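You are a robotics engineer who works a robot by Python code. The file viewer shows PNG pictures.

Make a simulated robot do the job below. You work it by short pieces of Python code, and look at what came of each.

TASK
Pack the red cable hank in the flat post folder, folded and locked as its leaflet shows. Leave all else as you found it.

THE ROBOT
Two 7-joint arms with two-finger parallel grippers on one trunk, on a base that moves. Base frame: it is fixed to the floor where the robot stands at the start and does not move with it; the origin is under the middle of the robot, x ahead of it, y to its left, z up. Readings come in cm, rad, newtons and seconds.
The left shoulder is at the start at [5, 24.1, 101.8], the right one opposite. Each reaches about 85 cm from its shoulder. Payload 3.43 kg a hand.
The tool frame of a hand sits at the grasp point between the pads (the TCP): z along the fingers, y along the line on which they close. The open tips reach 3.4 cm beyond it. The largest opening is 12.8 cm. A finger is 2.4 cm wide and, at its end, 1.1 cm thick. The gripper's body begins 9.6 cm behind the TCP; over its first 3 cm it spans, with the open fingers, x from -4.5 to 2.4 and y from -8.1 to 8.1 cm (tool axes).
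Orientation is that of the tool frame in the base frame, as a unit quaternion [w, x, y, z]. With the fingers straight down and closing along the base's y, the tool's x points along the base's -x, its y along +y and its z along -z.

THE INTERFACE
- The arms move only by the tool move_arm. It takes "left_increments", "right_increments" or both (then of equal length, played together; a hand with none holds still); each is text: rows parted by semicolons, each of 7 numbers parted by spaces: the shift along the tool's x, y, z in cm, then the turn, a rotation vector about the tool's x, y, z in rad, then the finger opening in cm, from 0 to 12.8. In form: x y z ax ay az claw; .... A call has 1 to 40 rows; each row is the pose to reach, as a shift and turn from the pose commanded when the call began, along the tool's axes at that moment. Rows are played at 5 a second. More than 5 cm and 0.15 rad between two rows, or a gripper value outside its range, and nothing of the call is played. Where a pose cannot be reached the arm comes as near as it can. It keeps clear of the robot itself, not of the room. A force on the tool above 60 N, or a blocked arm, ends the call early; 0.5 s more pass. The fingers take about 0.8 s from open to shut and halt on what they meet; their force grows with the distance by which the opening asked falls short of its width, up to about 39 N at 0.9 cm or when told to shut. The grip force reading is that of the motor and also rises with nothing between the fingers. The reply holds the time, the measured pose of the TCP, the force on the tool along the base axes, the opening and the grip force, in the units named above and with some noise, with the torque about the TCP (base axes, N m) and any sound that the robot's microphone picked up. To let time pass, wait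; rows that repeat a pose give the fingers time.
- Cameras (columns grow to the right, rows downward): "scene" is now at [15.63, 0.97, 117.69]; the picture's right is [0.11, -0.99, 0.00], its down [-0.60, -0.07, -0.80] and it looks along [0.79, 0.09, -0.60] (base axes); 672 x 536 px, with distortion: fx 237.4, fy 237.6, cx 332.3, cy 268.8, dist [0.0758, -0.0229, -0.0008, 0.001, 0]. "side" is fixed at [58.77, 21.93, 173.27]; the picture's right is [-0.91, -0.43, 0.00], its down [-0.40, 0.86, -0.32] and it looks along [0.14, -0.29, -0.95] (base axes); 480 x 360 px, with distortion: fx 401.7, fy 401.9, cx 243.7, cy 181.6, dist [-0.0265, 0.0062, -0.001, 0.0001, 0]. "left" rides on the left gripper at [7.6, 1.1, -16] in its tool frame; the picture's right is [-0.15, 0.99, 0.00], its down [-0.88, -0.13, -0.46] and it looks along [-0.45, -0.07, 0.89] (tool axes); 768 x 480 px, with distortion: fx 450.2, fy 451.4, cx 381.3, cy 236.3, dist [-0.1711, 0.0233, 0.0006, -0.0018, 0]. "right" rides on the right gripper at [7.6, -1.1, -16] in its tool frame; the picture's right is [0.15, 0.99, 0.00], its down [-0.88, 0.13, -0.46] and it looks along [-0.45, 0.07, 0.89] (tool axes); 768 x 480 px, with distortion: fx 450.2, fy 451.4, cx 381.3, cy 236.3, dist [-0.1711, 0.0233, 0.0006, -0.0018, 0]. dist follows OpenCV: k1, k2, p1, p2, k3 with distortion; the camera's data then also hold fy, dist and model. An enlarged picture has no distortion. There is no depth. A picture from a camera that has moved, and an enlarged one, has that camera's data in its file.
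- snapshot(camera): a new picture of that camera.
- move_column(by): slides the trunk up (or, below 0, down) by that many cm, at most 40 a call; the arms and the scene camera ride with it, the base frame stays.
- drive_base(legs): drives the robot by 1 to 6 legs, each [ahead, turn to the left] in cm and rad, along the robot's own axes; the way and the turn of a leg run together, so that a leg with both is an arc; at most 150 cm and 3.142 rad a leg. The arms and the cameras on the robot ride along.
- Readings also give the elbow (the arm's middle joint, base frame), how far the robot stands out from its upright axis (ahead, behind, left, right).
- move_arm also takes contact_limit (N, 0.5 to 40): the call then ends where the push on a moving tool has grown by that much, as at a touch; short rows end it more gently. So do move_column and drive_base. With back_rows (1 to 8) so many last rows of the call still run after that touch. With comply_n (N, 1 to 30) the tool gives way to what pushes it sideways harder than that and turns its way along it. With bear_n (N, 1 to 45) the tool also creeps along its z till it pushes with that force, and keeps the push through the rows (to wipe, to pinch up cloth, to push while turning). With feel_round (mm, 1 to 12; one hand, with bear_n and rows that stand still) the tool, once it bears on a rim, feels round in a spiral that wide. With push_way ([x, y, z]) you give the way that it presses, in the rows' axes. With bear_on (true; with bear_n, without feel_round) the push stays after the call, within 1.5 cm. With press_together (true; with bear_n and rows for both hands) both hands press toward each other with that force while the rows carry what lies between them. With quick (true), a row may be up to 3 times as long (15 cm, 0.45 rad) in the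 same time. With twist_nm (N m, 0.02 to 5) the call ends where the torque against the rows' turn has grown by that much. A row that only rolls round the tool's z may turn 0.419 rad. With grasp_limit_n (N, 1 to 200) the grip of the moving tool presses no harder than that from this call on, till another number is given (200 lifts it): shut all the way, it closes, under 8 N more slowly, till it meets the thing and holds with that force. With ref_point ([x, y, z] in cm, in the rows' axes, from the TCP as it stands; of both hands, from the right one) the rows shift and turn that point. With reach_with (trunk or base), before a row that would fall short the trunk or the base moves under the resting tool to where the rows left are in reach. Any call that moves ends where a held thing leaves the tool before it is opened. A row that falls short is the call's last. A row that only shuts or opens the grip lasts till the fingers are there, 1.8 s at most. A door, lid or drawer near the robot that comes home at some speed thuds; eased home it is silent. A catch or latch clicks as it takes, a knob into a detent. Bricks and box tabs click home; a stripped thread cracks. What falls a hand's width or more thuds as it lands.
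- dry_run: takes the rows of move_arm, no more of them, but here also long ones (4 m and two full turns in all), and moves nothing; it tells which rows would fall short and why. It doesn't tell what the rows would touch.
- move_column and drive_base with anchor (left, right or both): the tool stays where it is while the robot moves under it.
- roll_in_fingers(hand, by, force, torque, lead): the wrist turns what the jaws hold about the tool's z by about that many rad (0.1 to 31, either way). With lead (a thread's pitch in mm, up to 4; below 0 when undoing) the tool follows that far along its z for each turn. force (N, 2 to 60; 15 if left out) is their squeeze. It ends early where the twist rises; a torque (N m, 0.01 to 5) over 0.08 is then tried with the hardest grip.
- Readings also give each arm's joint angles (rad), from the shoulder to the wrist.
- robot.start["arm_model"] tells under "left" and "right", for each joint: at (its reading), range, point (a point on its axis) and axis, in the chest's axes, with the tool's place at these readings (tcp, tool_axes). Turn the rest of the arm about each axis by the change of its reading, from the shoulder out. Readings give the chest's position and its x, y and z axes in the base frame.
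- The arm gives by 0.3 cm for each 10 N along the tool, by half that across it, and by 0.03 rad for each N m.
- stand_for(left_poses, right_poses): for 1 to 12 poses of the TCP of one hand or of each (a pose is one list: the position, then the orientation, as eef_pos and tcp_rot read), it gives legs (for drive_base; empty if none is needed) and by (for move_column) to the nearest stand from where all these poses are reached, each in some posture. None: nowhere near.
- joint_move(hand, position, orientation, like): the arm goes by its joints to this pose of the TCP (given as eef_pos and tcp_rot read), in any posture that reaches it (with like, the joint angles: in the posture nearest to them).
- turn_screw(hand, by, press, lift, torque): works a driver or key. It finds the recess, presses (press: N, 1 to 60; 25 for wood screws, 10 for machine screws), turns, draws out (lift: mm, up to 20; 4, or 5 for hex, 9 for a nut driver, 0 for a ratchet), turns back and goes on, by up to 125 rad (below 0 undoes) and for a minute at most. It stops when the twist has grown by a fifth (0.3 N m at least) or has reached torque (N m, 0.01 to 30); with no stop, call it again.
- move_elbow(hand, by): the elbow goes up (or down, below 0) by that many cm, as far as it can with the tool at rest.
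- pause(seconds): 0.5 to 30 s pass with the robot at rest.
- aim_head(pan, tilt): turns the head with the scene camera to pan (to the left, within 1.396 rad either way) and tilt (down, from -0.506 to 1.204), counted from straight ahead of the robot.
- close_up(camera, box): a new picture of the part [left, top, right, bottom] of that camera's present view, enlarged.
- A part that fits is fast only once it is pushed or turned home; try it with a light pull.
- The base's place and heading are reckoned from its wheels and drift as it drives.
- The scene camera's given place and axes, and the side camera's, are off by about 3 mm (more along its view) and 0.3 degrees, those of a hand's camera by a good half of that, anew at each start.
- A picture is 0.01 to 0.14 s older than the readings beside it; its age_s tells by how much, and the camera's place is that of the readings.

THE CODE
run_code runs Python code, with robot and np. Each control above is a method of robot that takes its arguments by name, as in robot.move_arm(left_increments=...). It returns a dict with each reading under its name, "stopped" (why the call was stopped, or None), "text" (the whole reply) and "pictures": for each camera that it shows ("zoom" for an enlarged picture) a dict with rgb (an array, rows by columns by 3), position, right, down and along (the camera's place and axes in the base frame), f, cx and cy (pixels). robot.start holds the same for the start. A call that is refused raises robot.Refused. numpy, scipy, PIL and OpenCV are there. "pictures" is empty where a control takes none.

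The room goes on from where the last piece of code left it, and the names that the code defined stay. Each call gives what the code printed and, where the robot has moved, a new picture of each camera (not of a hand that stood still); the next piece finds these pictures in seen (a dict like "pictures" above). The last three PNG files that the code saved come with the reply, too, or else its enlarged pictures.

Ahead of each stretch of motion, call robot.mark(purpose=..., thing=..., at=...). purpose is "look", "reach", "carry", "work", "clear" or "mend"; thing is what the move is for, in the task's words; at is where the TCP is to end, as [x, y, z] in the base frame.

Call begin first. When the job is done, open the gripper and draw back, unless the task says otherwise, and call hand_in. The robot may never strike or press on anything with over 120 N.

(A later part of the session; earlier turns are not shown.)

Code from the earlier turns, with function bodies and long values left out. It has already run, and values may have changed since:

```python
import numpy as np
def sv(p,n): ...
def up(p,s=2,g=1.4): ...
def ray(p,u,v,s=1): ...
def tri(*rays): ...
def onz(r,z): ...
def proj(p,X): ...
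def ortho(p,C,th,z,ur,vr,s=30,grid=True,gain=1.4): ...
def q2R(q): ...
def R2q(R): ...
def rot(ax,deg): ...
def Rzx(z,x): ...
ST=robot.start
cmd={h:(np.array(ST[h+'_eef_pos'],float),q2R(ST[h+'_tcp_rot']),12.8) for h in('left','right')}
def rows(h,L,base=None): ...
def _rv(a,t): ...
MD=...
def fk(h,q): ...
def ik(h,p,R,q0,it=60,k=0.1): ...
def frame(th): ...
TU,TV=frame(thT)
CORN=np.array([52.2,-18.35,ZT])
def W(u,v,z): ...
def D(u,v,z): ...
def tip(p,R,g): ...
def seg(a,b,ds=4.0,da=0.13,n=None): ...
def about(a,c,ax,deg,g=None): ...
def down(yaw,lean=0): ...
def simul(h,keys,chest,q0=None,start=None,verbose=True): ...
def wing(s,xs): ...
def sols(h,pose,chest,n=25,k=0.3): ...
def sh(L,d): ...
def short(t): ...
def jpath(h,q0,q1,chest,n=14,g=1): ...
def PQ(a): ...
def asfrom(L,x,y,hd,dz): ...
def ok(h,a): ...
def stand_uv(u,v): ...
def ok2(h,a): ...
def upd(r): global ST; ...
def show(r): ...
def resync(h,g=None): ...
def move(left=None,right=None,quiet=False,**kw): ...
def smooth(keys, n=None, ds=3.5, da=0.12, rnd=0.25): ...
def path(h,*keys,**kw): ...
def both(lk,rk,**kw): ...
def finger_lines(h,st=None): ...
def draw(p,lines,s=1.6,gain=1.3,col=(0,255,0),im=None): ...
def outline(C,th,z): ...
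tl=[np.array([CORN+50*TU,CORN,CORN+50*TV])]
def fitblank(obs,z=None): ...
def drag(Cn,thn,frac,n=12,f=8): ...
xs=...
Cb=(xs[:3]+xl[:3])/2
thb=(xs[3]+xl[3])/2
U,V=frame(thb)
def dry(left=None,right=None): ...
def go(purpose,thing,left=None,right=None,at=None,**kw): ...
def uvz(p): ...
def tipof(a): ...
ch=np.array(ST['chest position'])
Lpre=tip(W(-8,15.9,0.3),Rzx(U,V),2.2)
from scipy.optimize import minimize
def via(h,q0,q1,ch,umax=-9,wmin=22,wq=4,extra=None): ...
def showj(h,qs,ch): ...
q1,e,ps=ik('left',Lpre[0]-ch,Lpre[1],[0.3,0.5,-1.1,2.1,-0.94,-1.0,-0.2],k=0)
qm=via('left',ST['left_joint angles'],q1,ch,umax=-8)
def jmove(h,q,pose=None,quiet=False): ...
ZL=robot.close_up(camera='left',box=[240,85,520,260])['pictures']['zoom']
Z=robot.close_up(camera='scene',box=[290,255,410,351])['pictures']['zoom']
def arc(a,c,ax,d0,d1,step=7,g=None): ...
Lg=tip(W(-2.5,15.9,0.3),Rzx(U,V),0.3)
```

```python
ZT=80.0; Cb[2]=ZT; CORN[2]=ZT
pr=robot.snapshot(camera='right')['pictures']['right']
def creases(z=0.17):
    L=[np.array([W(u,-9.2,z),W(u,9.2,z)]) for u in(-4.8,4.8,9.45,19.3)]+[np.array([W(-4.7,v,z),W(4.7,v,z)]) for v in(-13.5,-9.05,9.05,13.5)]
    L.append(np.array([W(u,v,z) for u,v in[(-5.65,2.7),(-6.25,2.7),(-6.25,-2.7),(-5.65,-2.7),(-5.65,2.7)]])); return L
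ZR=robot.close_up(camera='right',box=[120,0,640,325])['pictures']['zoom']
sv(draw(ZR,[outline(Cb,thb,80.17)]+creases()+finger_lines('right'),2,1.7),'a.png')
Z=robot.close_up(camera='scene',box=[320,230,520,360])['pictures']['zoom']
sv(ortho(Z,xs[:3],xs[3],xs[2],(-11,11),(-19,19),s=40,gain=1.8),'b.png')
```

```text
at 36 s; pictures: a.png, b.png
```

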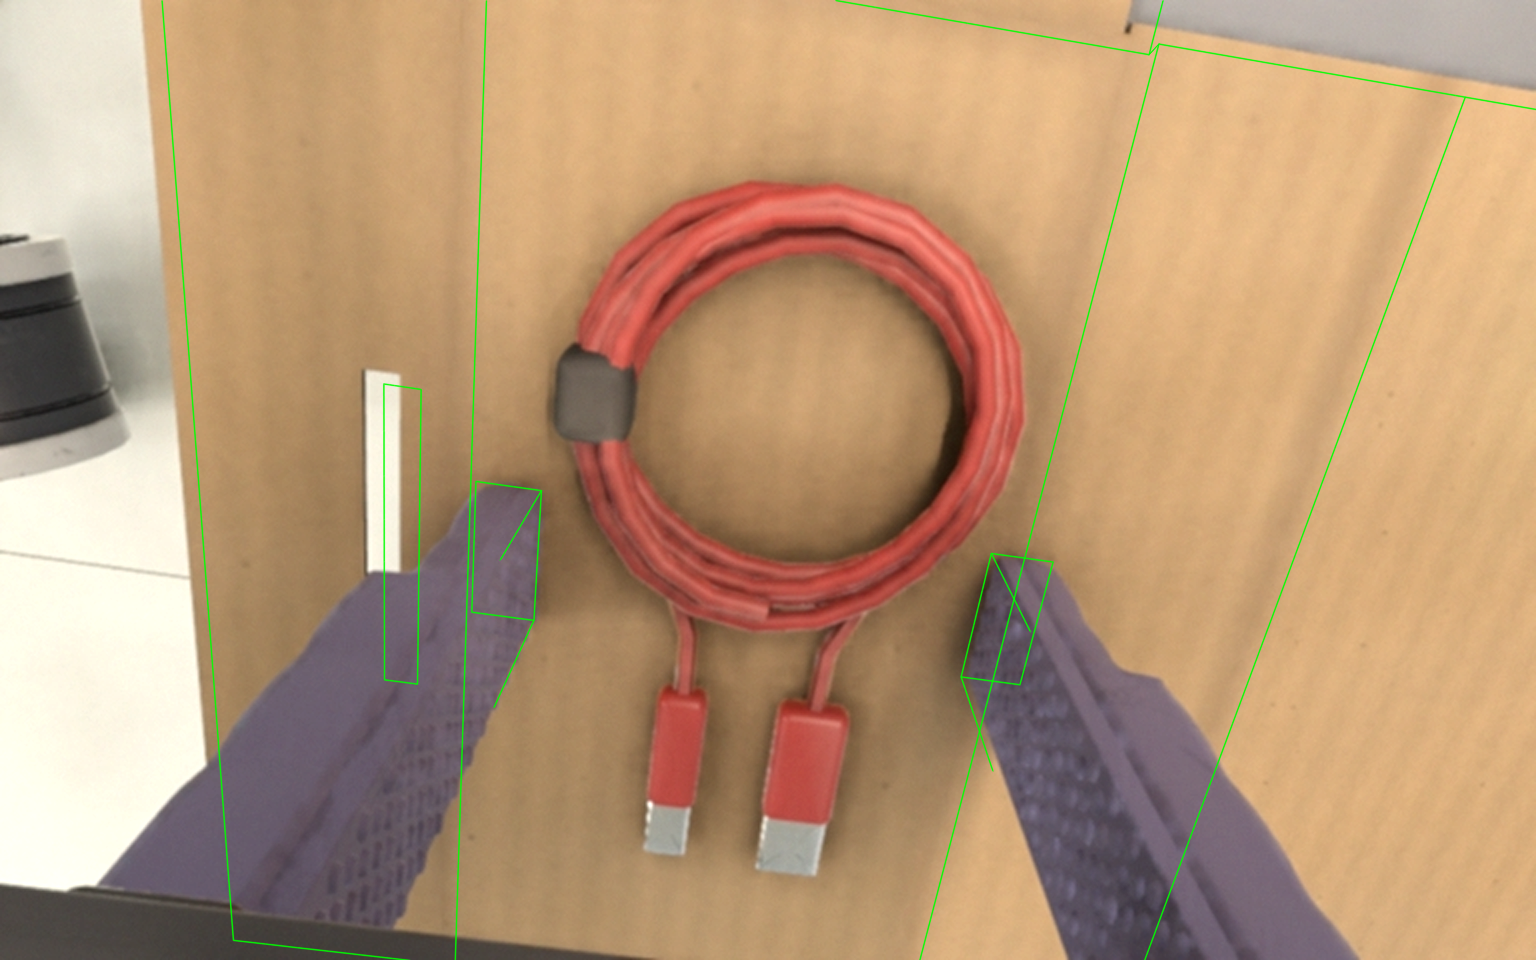

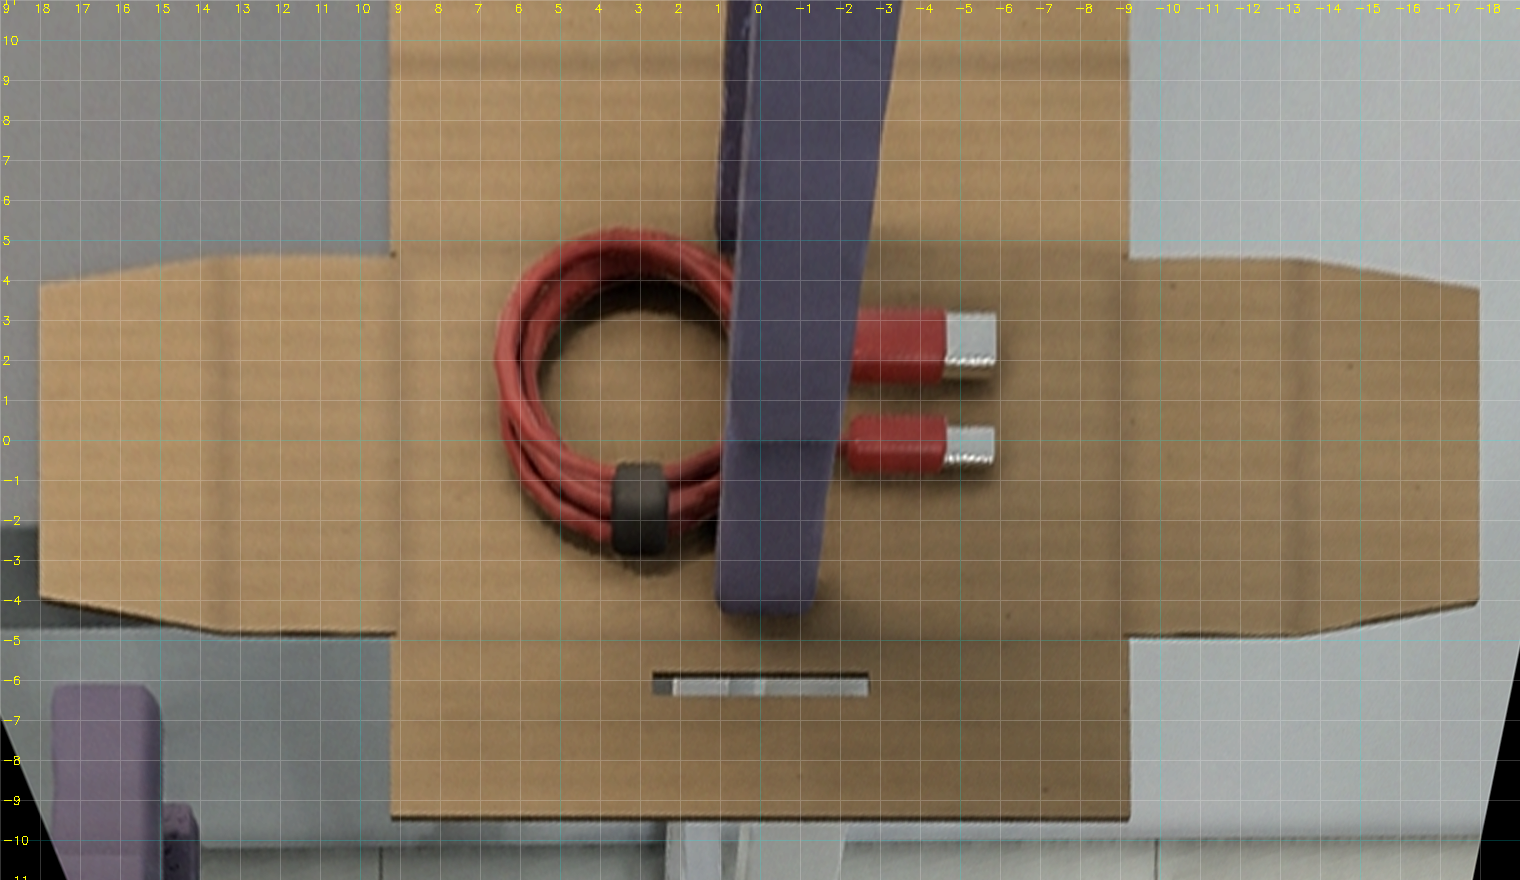

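```python
Cb=Cb-0.35*U+0.05*V; CORN=np.array([51.86,-18.14,ZT]); tl=[np.array([CORN+50*TU,CORN,CORN+50*TV])]
DS=np.array([-0.11,0.17,0.46])
def zoom(cam,box):
    p=dict(robot.close_up(camera=cam,box=[int(b) for b in box])['pictures']['zoom'])
    if cam in('scene','side'): p['position']=np.array(p['position'])+DS
    return p
ZM=0.09
Lg=tip(W(-2.4,15.9,ZM),Rzx(U,V),1.6)
go('reach','left side wall of the post folder',left=seg(cmd['left'],Lg,n=4)+[(Lg[0],Lg[1],0)]*3,grasp_limit_n=6)
Lg=(Lg[0],Lg[1],0); hL=W(0,9.05,ZM)
r=go('work','left side wall of the post folder',left=arc(Lg,hL,U,0,45)+[about(Lg,hL,U,45)]*2,at=about(Lg,hL,U,110)[0])
```

```text
t 38.7 stopped None chest [-0.04, 0.03, 101.76]
left tip uvz [-2.5  15.99  0.03] z [1. 0. 0.] x [-0.  1. -0.] F [0.97 0.23 0.  ] T [0.01 0.02 0.06] w 0.1 gf 12.8 q [ 0.97  0.58 -1.7   2.02 -0.71 -1.3   0.18]
right tip uvz [0.64 0.07 0.25] z [ 0.  0. -1.] x [-0.  1.  0.] F [ 0.08 -1.21  6.9 ] T [-0.06  0.02  0.02] w 7.78 gf 0.0 q [ 1.66  0.37 -1.54  1.22 -1.51  1.66 -0.49]
   left_mean force : [0.92, -0.08, -0.37]
   right_mean force : [-0.37, -1.14, 7.35]
   right_still pressing with : 8
   left joints allow a turn about the tool's z of : [3.84, -3.84]
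t 40.6 stopped None chest [0.04, -0.02, 101.65]
left tip uvz [-2.57 13.84  5.07] z [ 1.    0.01 -0.  ] x [-0.    0.7   0.71] F [-1.12  1.69 -0.8 ] T [ 0.04 -0.05  0.05] w 0.1 gf 13.2 q [ 1.21  0.51 -1.82  2.1  -0.51 -1.46 -0.6 ]
right tip uvz [0.64 0.08 0.25] z [-0.  0. -1.] x [-0.  1.  0.] F [ 0.16 -0.68  7.  ] T [-0.05  0.06  0.  ] w 7.78 gf 0.0 q [ 1.66  0.37 -1.54  1.21 -1.51  1.66 -0.49]
   left_mean force : [-0.12, 0.88, -1.28]
   right_mean force : [-0.08, -0.87, 7.61]
   right_still pressing with : 8
   left joints allow a turn about the tool's z of : [3.142, -4.712]
at 41 s; pictures: scene, left, side
```

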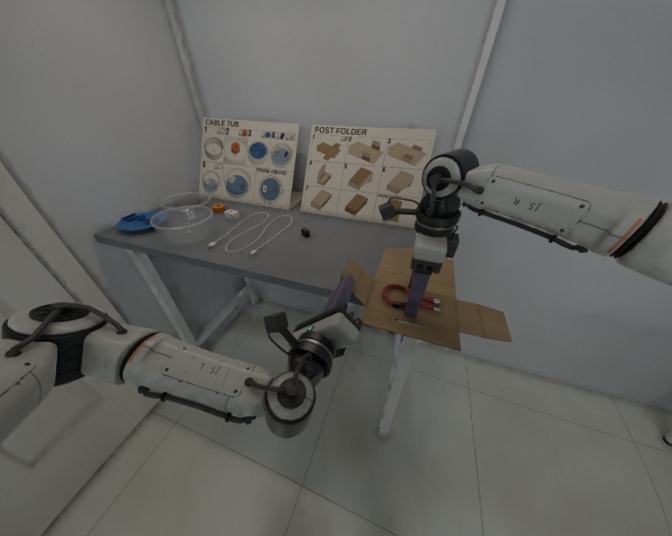

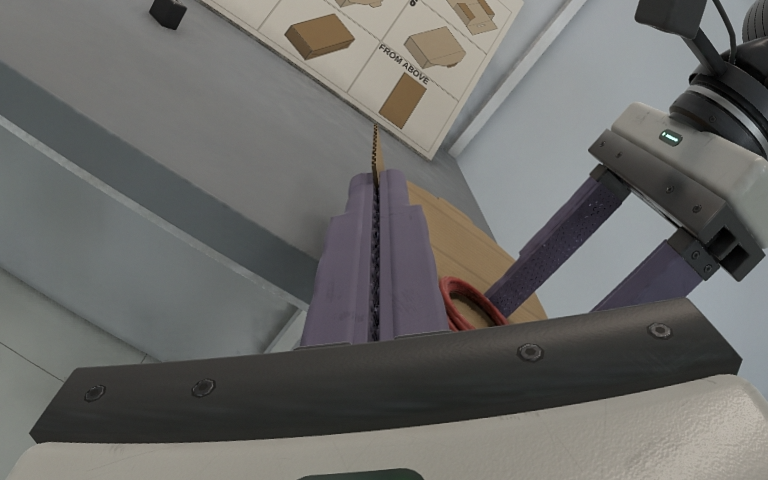

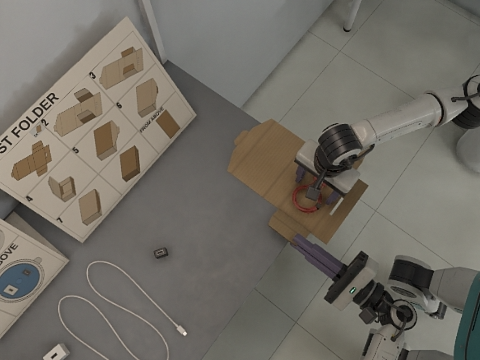

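```python
r=go(None,None,left=arc(Lg,hL,U,45,110)+[about(Lg,hL,U,110)]*2)
Z=zoom('scene',[320,235,450,339]); sv(up(Z,1.5,1.6),'c.png')
r=go('clear','left side wall of the post folder',left=[about(Lg,hL,U,d,g) for d,g in((106,1.2),(100,2.6),(94,3.6),(90,4))])
def wingpts(s,a1,a2,z=ZM):
    h1=W(0,s*9.05,z);d1=rot(U,s*a1)@(s*V);d2=rot(U,s*(a1+a2))@(s*V);h2=h1+4.45*d1;e=h2+4.5*d2
    return [np.array([h1-4.7*U,h2-4.7*U,e-3.9*U,e+3.9*U,h2+4.7*U,h1+4.7*U,h1-4.7*U]),np.array([h2-4.7*U,h2+4.7*U])]
Z=zoom('scene',[320,235,450,339]); sv(draw(Z,[outline(Cb,thb,80.17)]+wingpts(1,90,0),2,1.6),'a.png')
ZL=zoom('left',[200,60,560,285]); sv(draw(ZL,wingpts(1,90,0),1.6,1.6),'b.png')
```

```text
t 43.2 stopped None chest [-0.1, 0.05, 101.67]
left tip uvz [-2.41  6.81  6.57] z [1. 0. 0.] x [-0.   -0.35  0.94] F [2.26 0.43 2.9 ] T [-0.01 -0.01  0.1 ] w 0.1 gf 13.9 q [ 1.51  0.17 -2.05  2.02 -0.24 -1.69 -1.52]
right tip uvz [0.64 0.07 0.25] z [ 0.  0. -1.] x [-0.  1.  0.] F [0.58 0.14 6.8 ] T [-0.07 -0.01  0.01] w 7.78 gf 0.0 q [ 1.66  0.37 -1.54  1.22 -1.51  1.65 -0.49]
   left_mean force : [1.55, -0.5, 2.43]
   right_mean force : [-0.58, 0.44, 7.37]
   right_still pressing with : 8
   left joints allow a turn about the tool's z of : [1.92, -4.887]
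t 44.3 stopped None chest [0.02, 0.13, 101.88]
left tip uvz [-2.42  9.11  6.93] z [ 1.  0. -0.] x [0. 0. 1.] F [-0.18 -0.56 -0.1 ] T [-0.02 -0.01  0.02] w 4.02 gf 0.4 q [ 1.44  0.29 -1.98  2.07 -0.32 -1.63 -1.25]
right tip uvz [0.63 0.07 0.25] z [ 0.  0. -1.] x [-0.  1.  0.] F [0.3  0.89 6.7 ] T [-0.05 -0.02 -0.06] w 7.78 gf 0.1 q [ 1.66  0.37 -1.54  1.22 -1.51  1.65 -0.49]
   right_still pressing with : 8
   left joints allow a turn about the tool's z of : [2.443, -4.712]
at 44 s; pictures: scene, left, side, c.png, a.png, b.png
```

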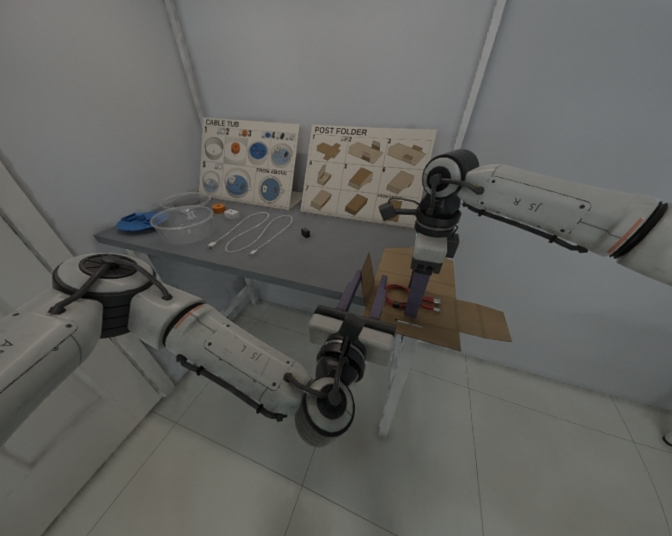

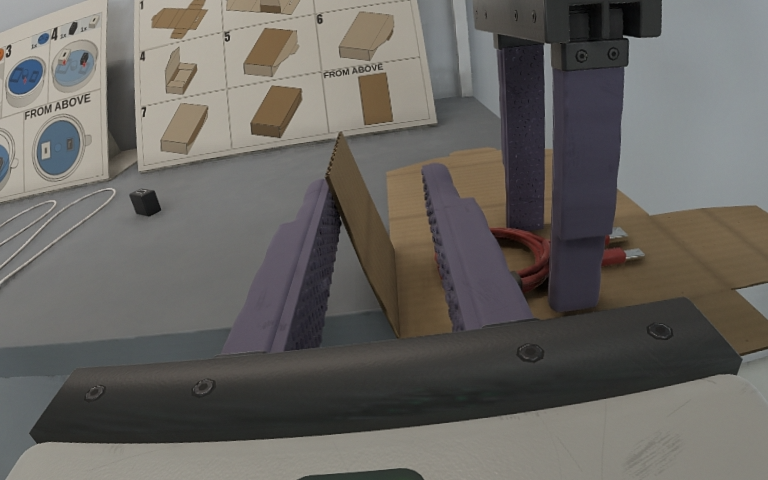

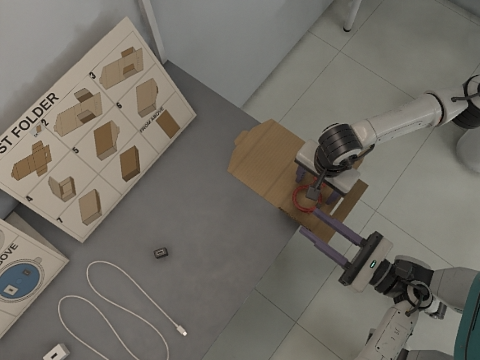

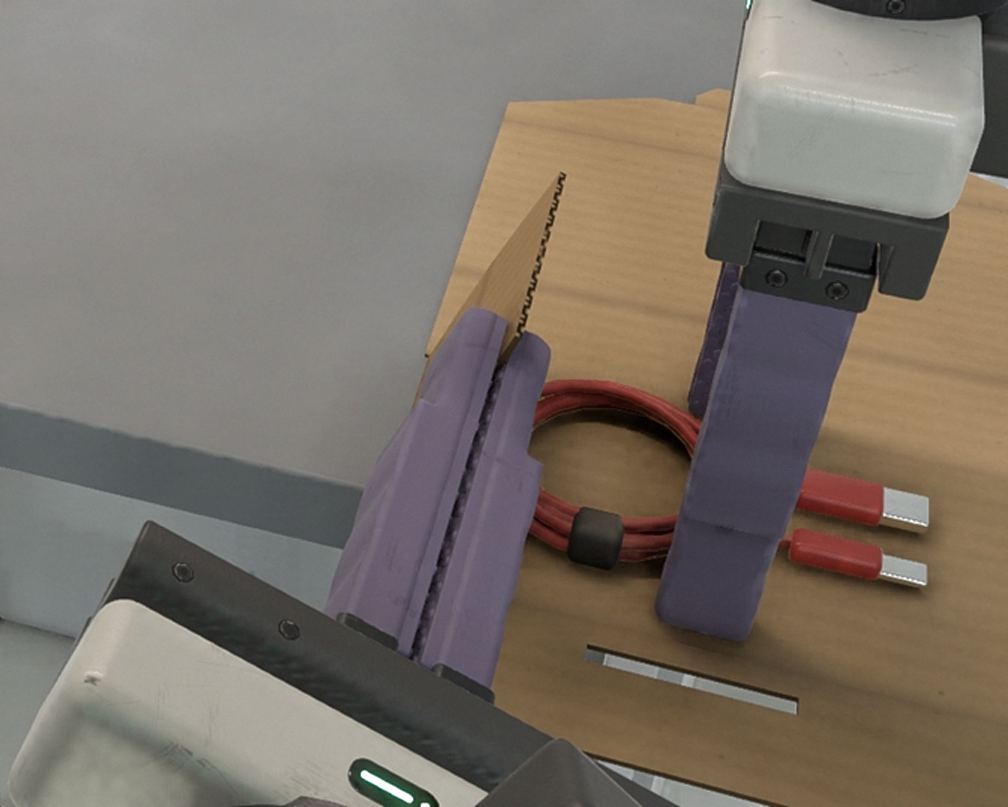

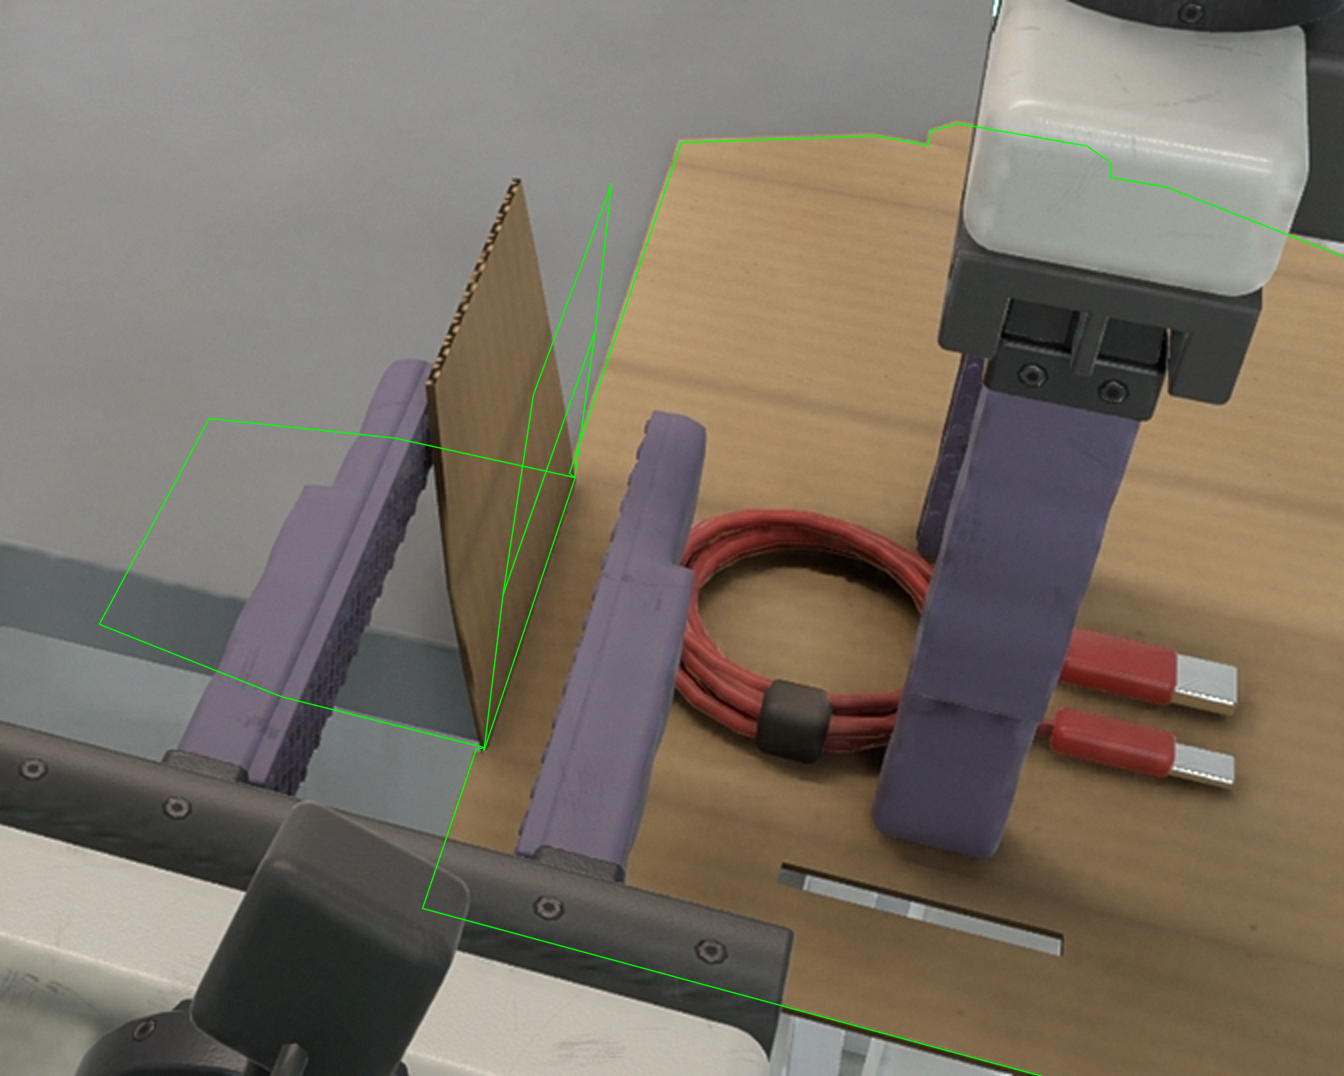

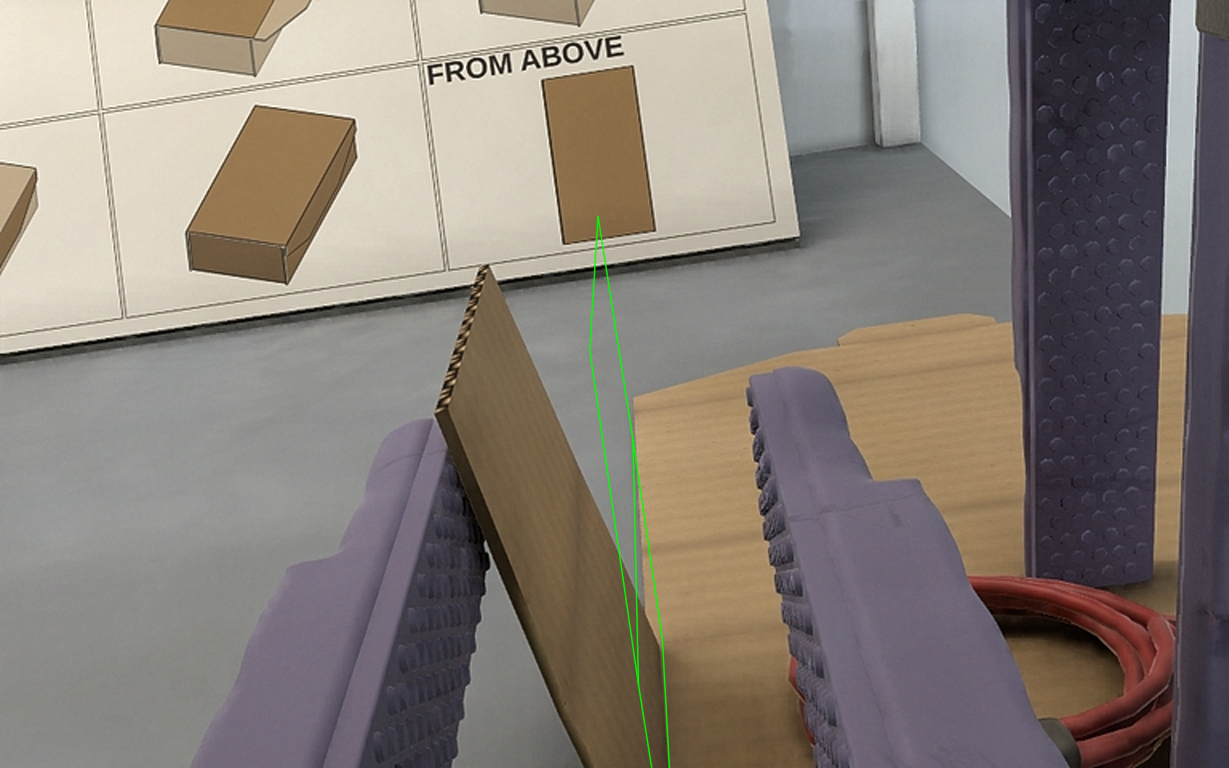

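```python
r=move(left=[about(Lg,hL,U,90,9)]*4)
def meas(cam,box,lines,name,s=2,g=1.6):
    p=zoom(cam,box); sv(draw(p,lines,s,g),name); return p
ZL=meas('left',[150,90,550,340],sum([wingpts(1,a,0)[:1] for a in(90,80,70,60)],[]),'b.png',1.6)
```

```text
t 46.1 stopped None chest [0.02, 0.13, 101.89]
left tip uvz [-2.41  9.13  6.97] z [ 1.  0. -0.] x [0. 0. 1.] F [-0.31  0.44  0.  ] T [ 0.01  0.   -0.02] w 9.0 gf 0.0 q [ 1.44  0.29 -1.98  2.07 -0.32 -1.63 -1.25]
right tip uvz [0.64 0.07 0.25] z [ 0.  0. -1.] x [-0.  1.  0.] F [-0.84  0.52  7.3 ] T [-0.01  0.05  0.  ] w 7.78 gf 0.0 q [ 1.66  0.37 -1.54  1.22 -1.51  1.65 -0.49]
   left_mean force : [-0.06, -0.05, 0.08]
   right_mean force : [-0.23, 0.51, 7.08]
   right_still pressing with : 8
   left joints allow a turn about the tool's z of : [2.443, -4.712]
at 46 s; pictures: scene, left, side, b.png
```

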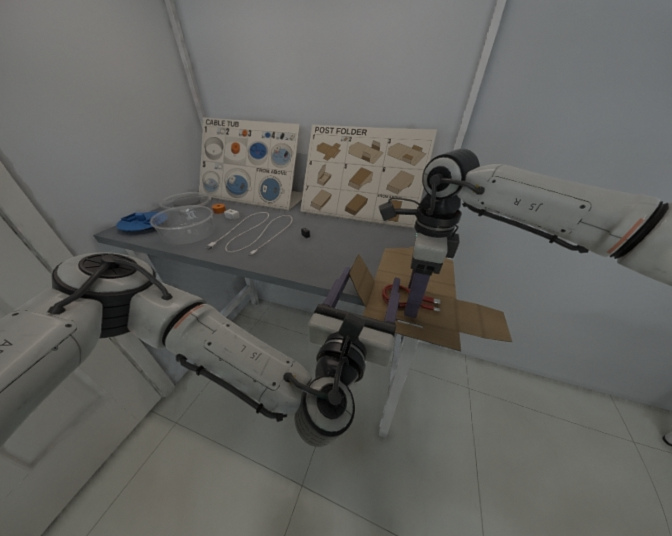

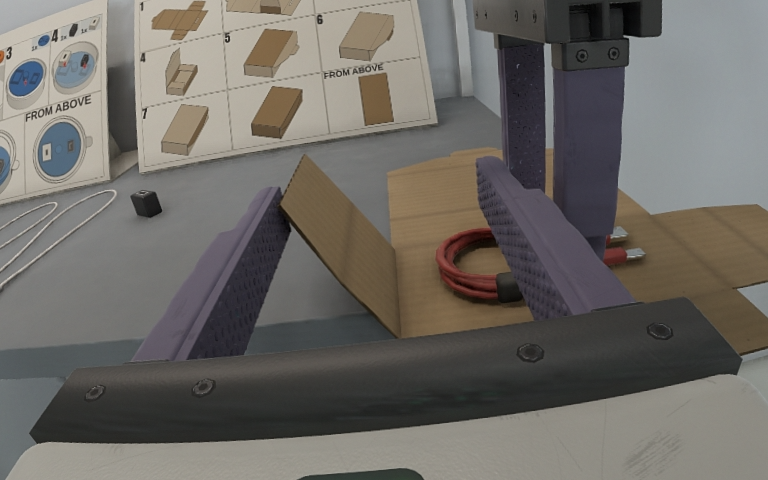

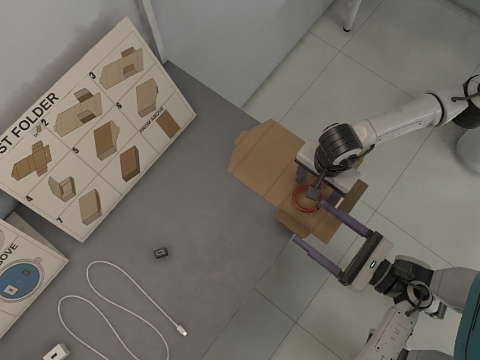

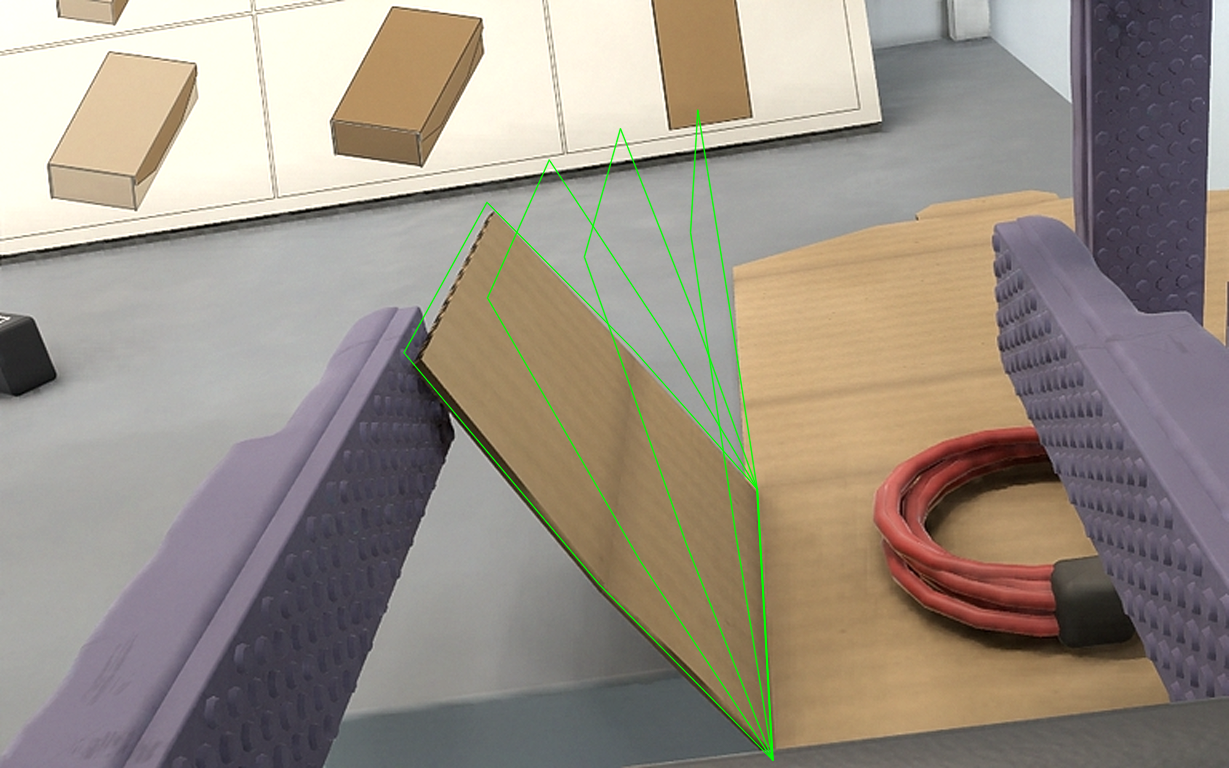

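```python
a=about(Lg,hL,U,90,12.8)
r=move(left=[(a[0]+D(0,1.0,-1.0),a[1],12.8)]*3)
ZL=meas('left',[150,90,550,340],sum([wingpts(1,a,0)[:1] for a in(60,50,40,30)],[]),'b.png',1.6)
```

```text
t 46.8 stopped None chest [0.02, 0.12, 101.89]
left tip uvz [-2.25  9.97  5.97] z [ 1.  0. -0.] x [0. 0. 1.] F [0.37 0.19 0.6 ] T [-0.01 -0.01  0.02] w 12.81 gf 0.1 q [ 1.43  0.31 -2.    2.07 -0.35 -1.61 -1.23]
right tip uvz [0.64 0.07 0.25] z [ 0.  0. -1.] x [-0.  1.  0.] F [-0.4   0.83  6.8 ] T [-0.04  0.03  0.02] w 7.78 gf 0.0 q [ 1.66  0.37 -1.54  1.22 -1.51  1.65 -0.49]
   left_mean force : [-0.15, 0.24, 0.25]
   right_mean force : [-0.61, 0.78, 6.77]
   right_still pressing with : 8
   left joints allow a turn about the tool's z of : [2.443, -4.887]
at 47 s; pictures: scene, left, side, b.png
```

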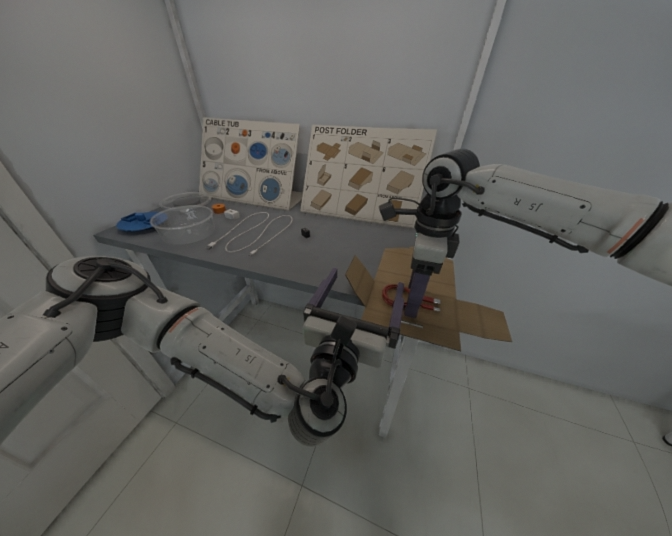

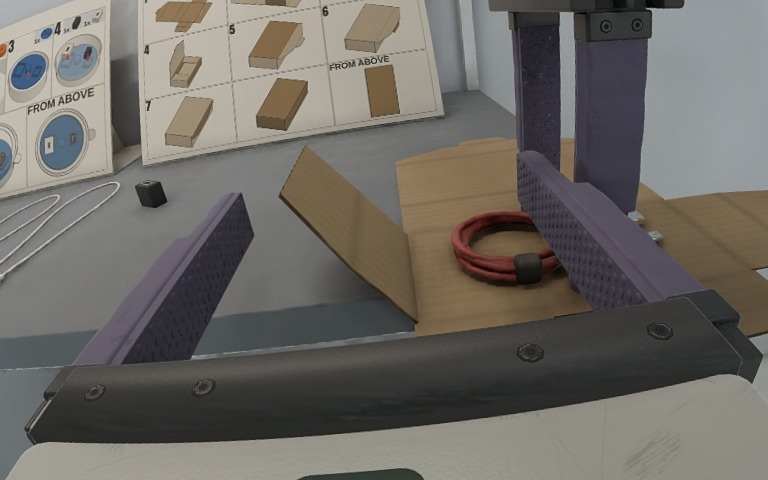

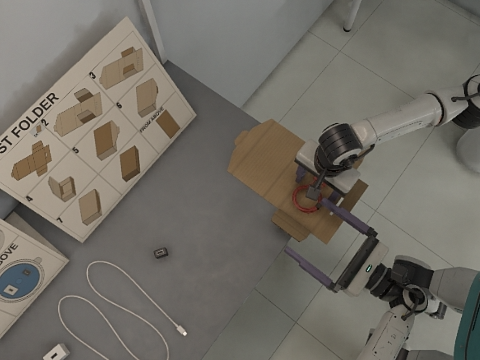

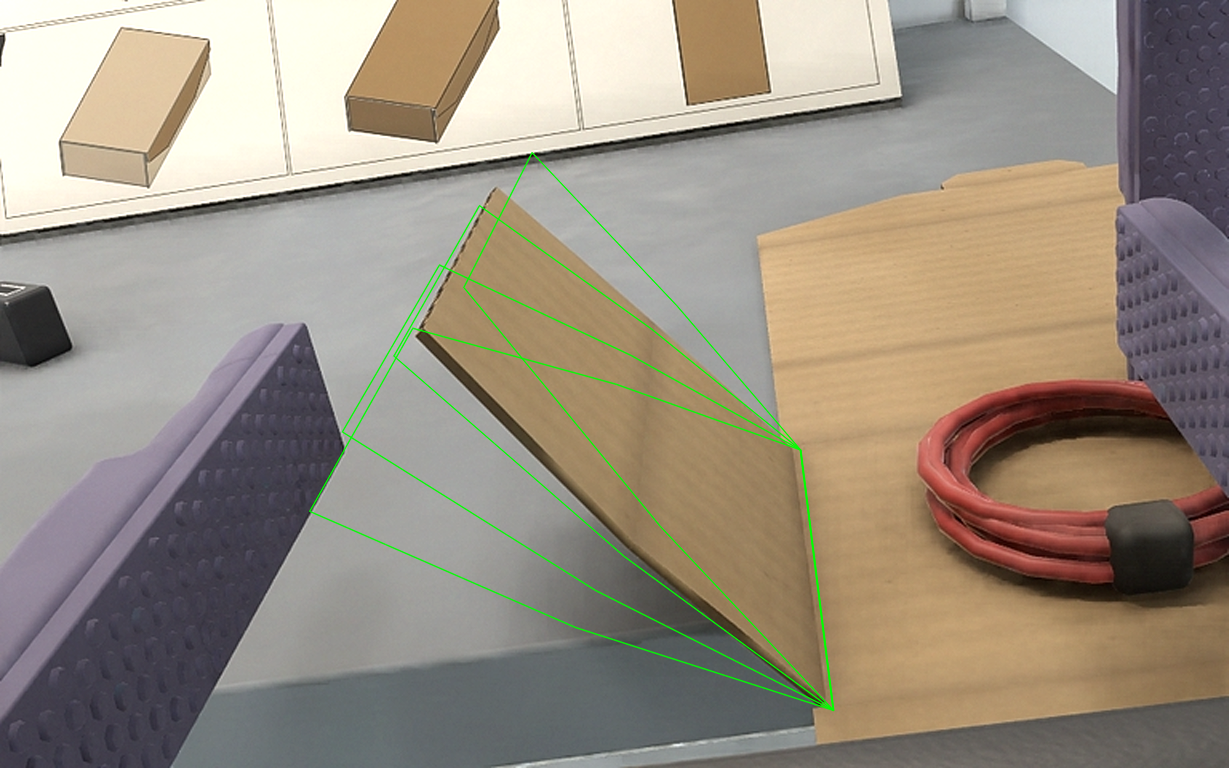

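```python
Lg=tip(W(-1.8,9.05+7.2,ZM),Rzx(U,V),0)
a=cmd['right']; b=tip(W(0.5,-2.5,0.45),a[1],7.8)
Rm=[(a[0]+[0,0,0.4],a[1],7.8)]+seg((a[0]+[0,0,0.45],a[1],7.8),(b[0]+[0,0,0.2],a[1],7.8),n=3)+[b]
Lm=seg(cmd['left'],about(Lg,hL,U,54,2.0),n=6)
go('reach','left side wall of the post folder',left=Lm,right=Rm,at=Lm[-1][0],quiet=True)
r=move(right=[b]*4,bear_n=8,bear_on=True,quiet=True); cmd['right']=(cmd['right'][0],b[1],7.8)
r=go('work','left side wall of the post folder',left=[about(Lg,hL,U,54)]*2+arc(Lg,hL,U,54,150,step=8)+[about(Lg,hL,U,150)]*3,grasp_limit_n=6)
Z=meas('scene',[320,235,450,339],[outline(Cb,thb,80.17)]+wingpts(1,150,0),'a.png')
```

```text
t 58.6 stopped None chest [-0.13, -0.05, 101.65]
left tip uvz [-1.78  2.7   4.08] z [1.   0.   0.01] x [-0.   -0.87  0.5 ] F [ 2.15 -3.91  6.3 ] T [ 0.07 -0.09  0.06] w 0.15 gf 15.9 q [ 1.62 -0.09 -2.22  1.87 -0.06 -1.73 -1.98]
right tip uvz [ 0.51 -2.69  0.32] z [ 0.01  0.   -1.  ] x [0. 1. 0.] F [-0.19  0.37  7.8 ] T [-0.01 -0.05 -0.11] w 7.78 gf 0.1 q [ 1.66  0.45 -1.54  1.3  -1.51  1.66 -0.49]
   left_mean force : [0.33, -4.55, 6.52]
   right_mean force : [-0.34, 0.33, 7.99]
   right_still pressing with : 8
   left joints allow a turn about the tool's z of : [0.873, -5.585]
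at 59 s; pictures: scene, right, left, side, a.png
```

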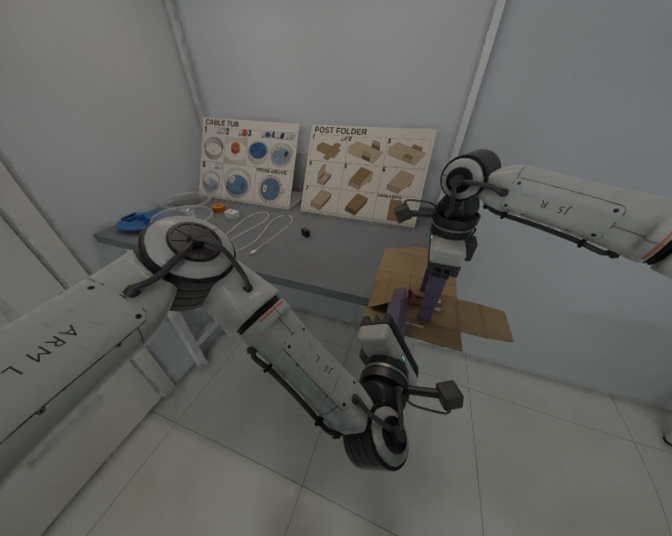

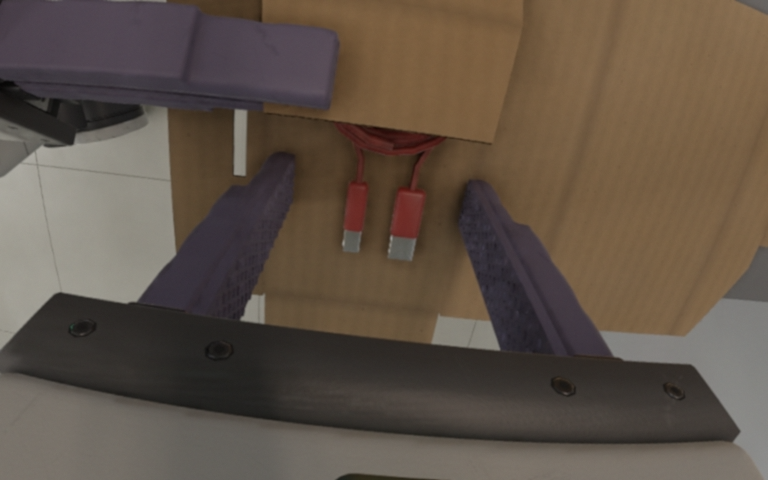

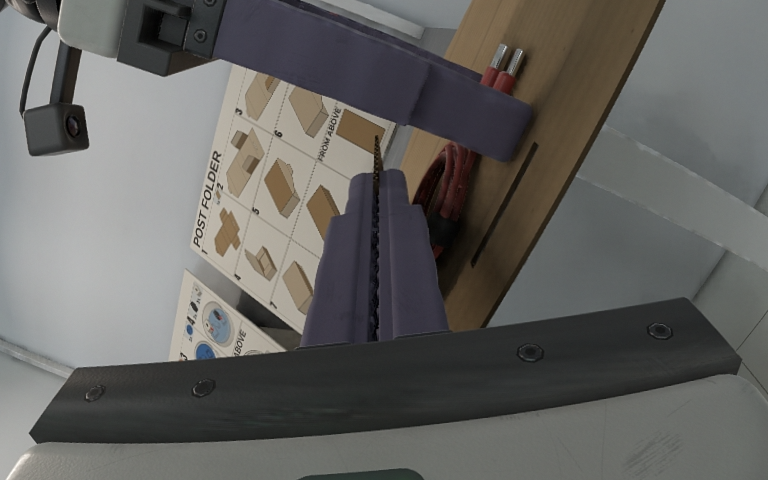

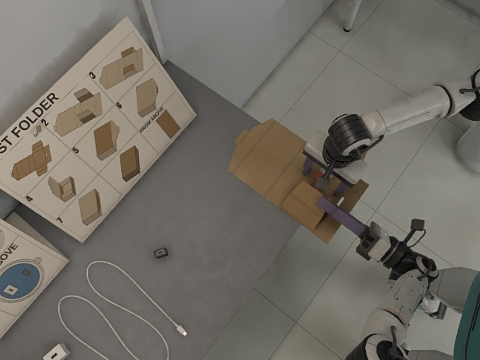

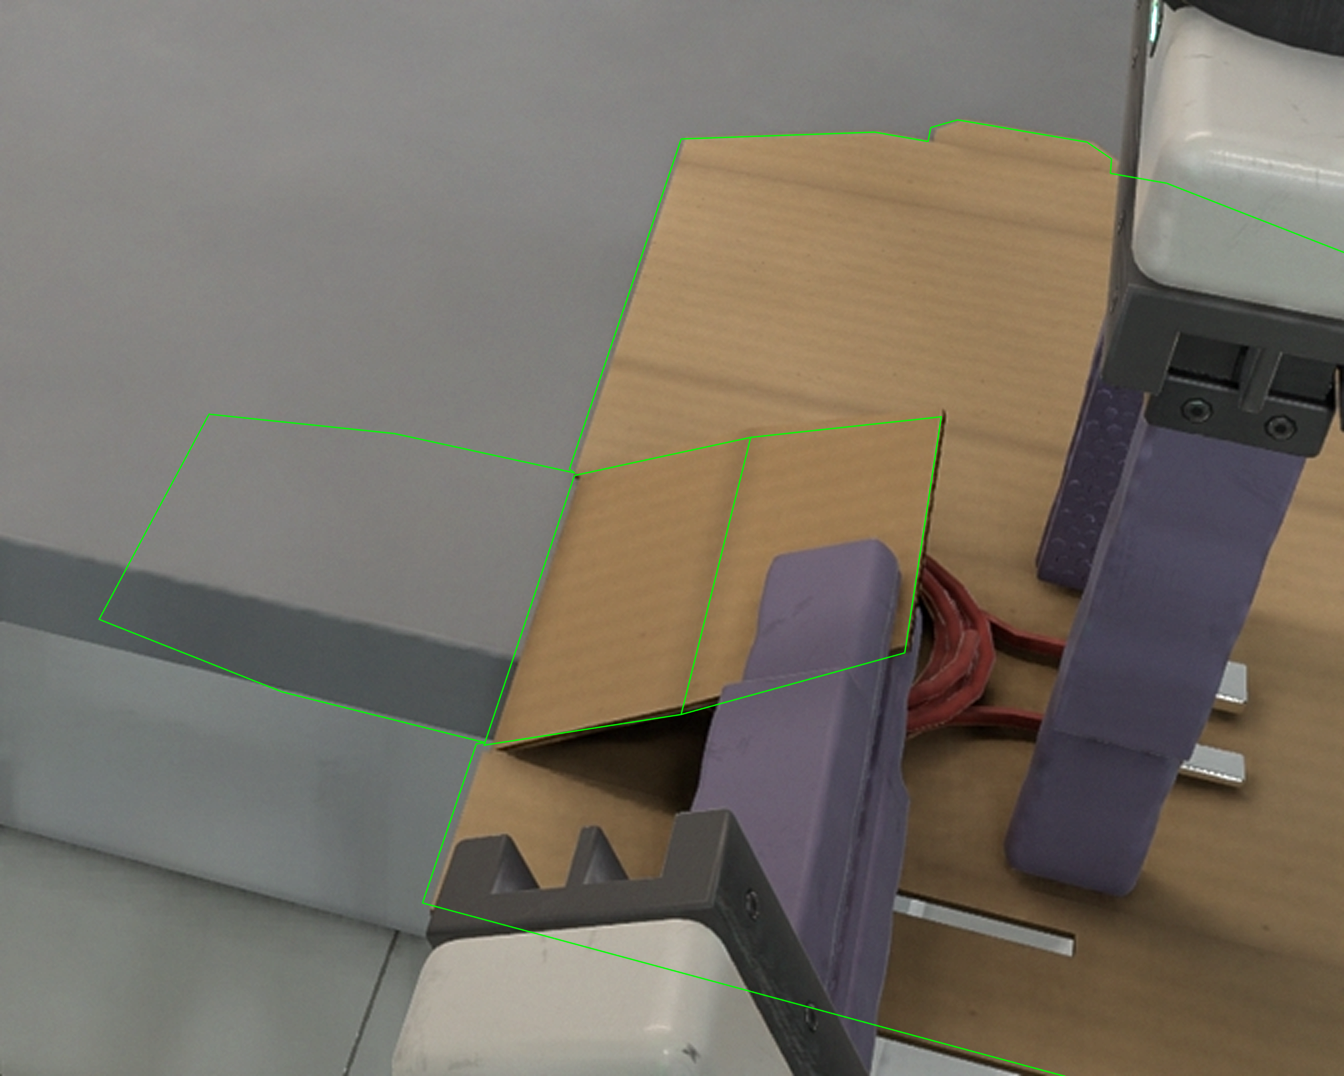

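```python
L=arc(Lg,hL,U,150,84,step=8); L=[(p,R,g) for (p,R,_),g in zip(L,np.linspace(0.5,3.6,len(L)))]
r=go(None,None,left=L)
ZL=meas('left',[180,90,580,340],sum([wingpts(1,a,0)[:1] for a in(100,90,80,70)],[]),'b.png',1.6)
Z=meas('scene',[320,235,520,365],[outline(Cb,thb,80.17)],'a.png')
```

```text
t 61.3 stopped None chest [-0.11, 0.06, 101.9]
left tip uvz [-1.84  9.67  7.3 ] z [ 1. -0.  0.] x [-0.    0.11  0.99] F [-0.24  0.15  0.6 ] T [0.02 0.03 0.  ] w 3.55 gf 0.1 q [ 1.42  0.33 -1.95  2.07 -0.34 -1.59 -1.17]
right tip uvz [ 0.52 -2.71  0.07] z [ 0.  0. -1.] x [0. 1. 0.] F [-1.55  0.46  8.3 ] T [-0.06  0.04 -0.07] w 7.78 gf 0.2 q [ 1.66  0.45 -1.54  1.29 -1.51  1.66 -0.49]
   right_still pressing with : 8
   left joints allow a turn about the tool's z of : [2.618, -4.712]
at 61 s; pictures: scene, left, side, b.png, a.png
```

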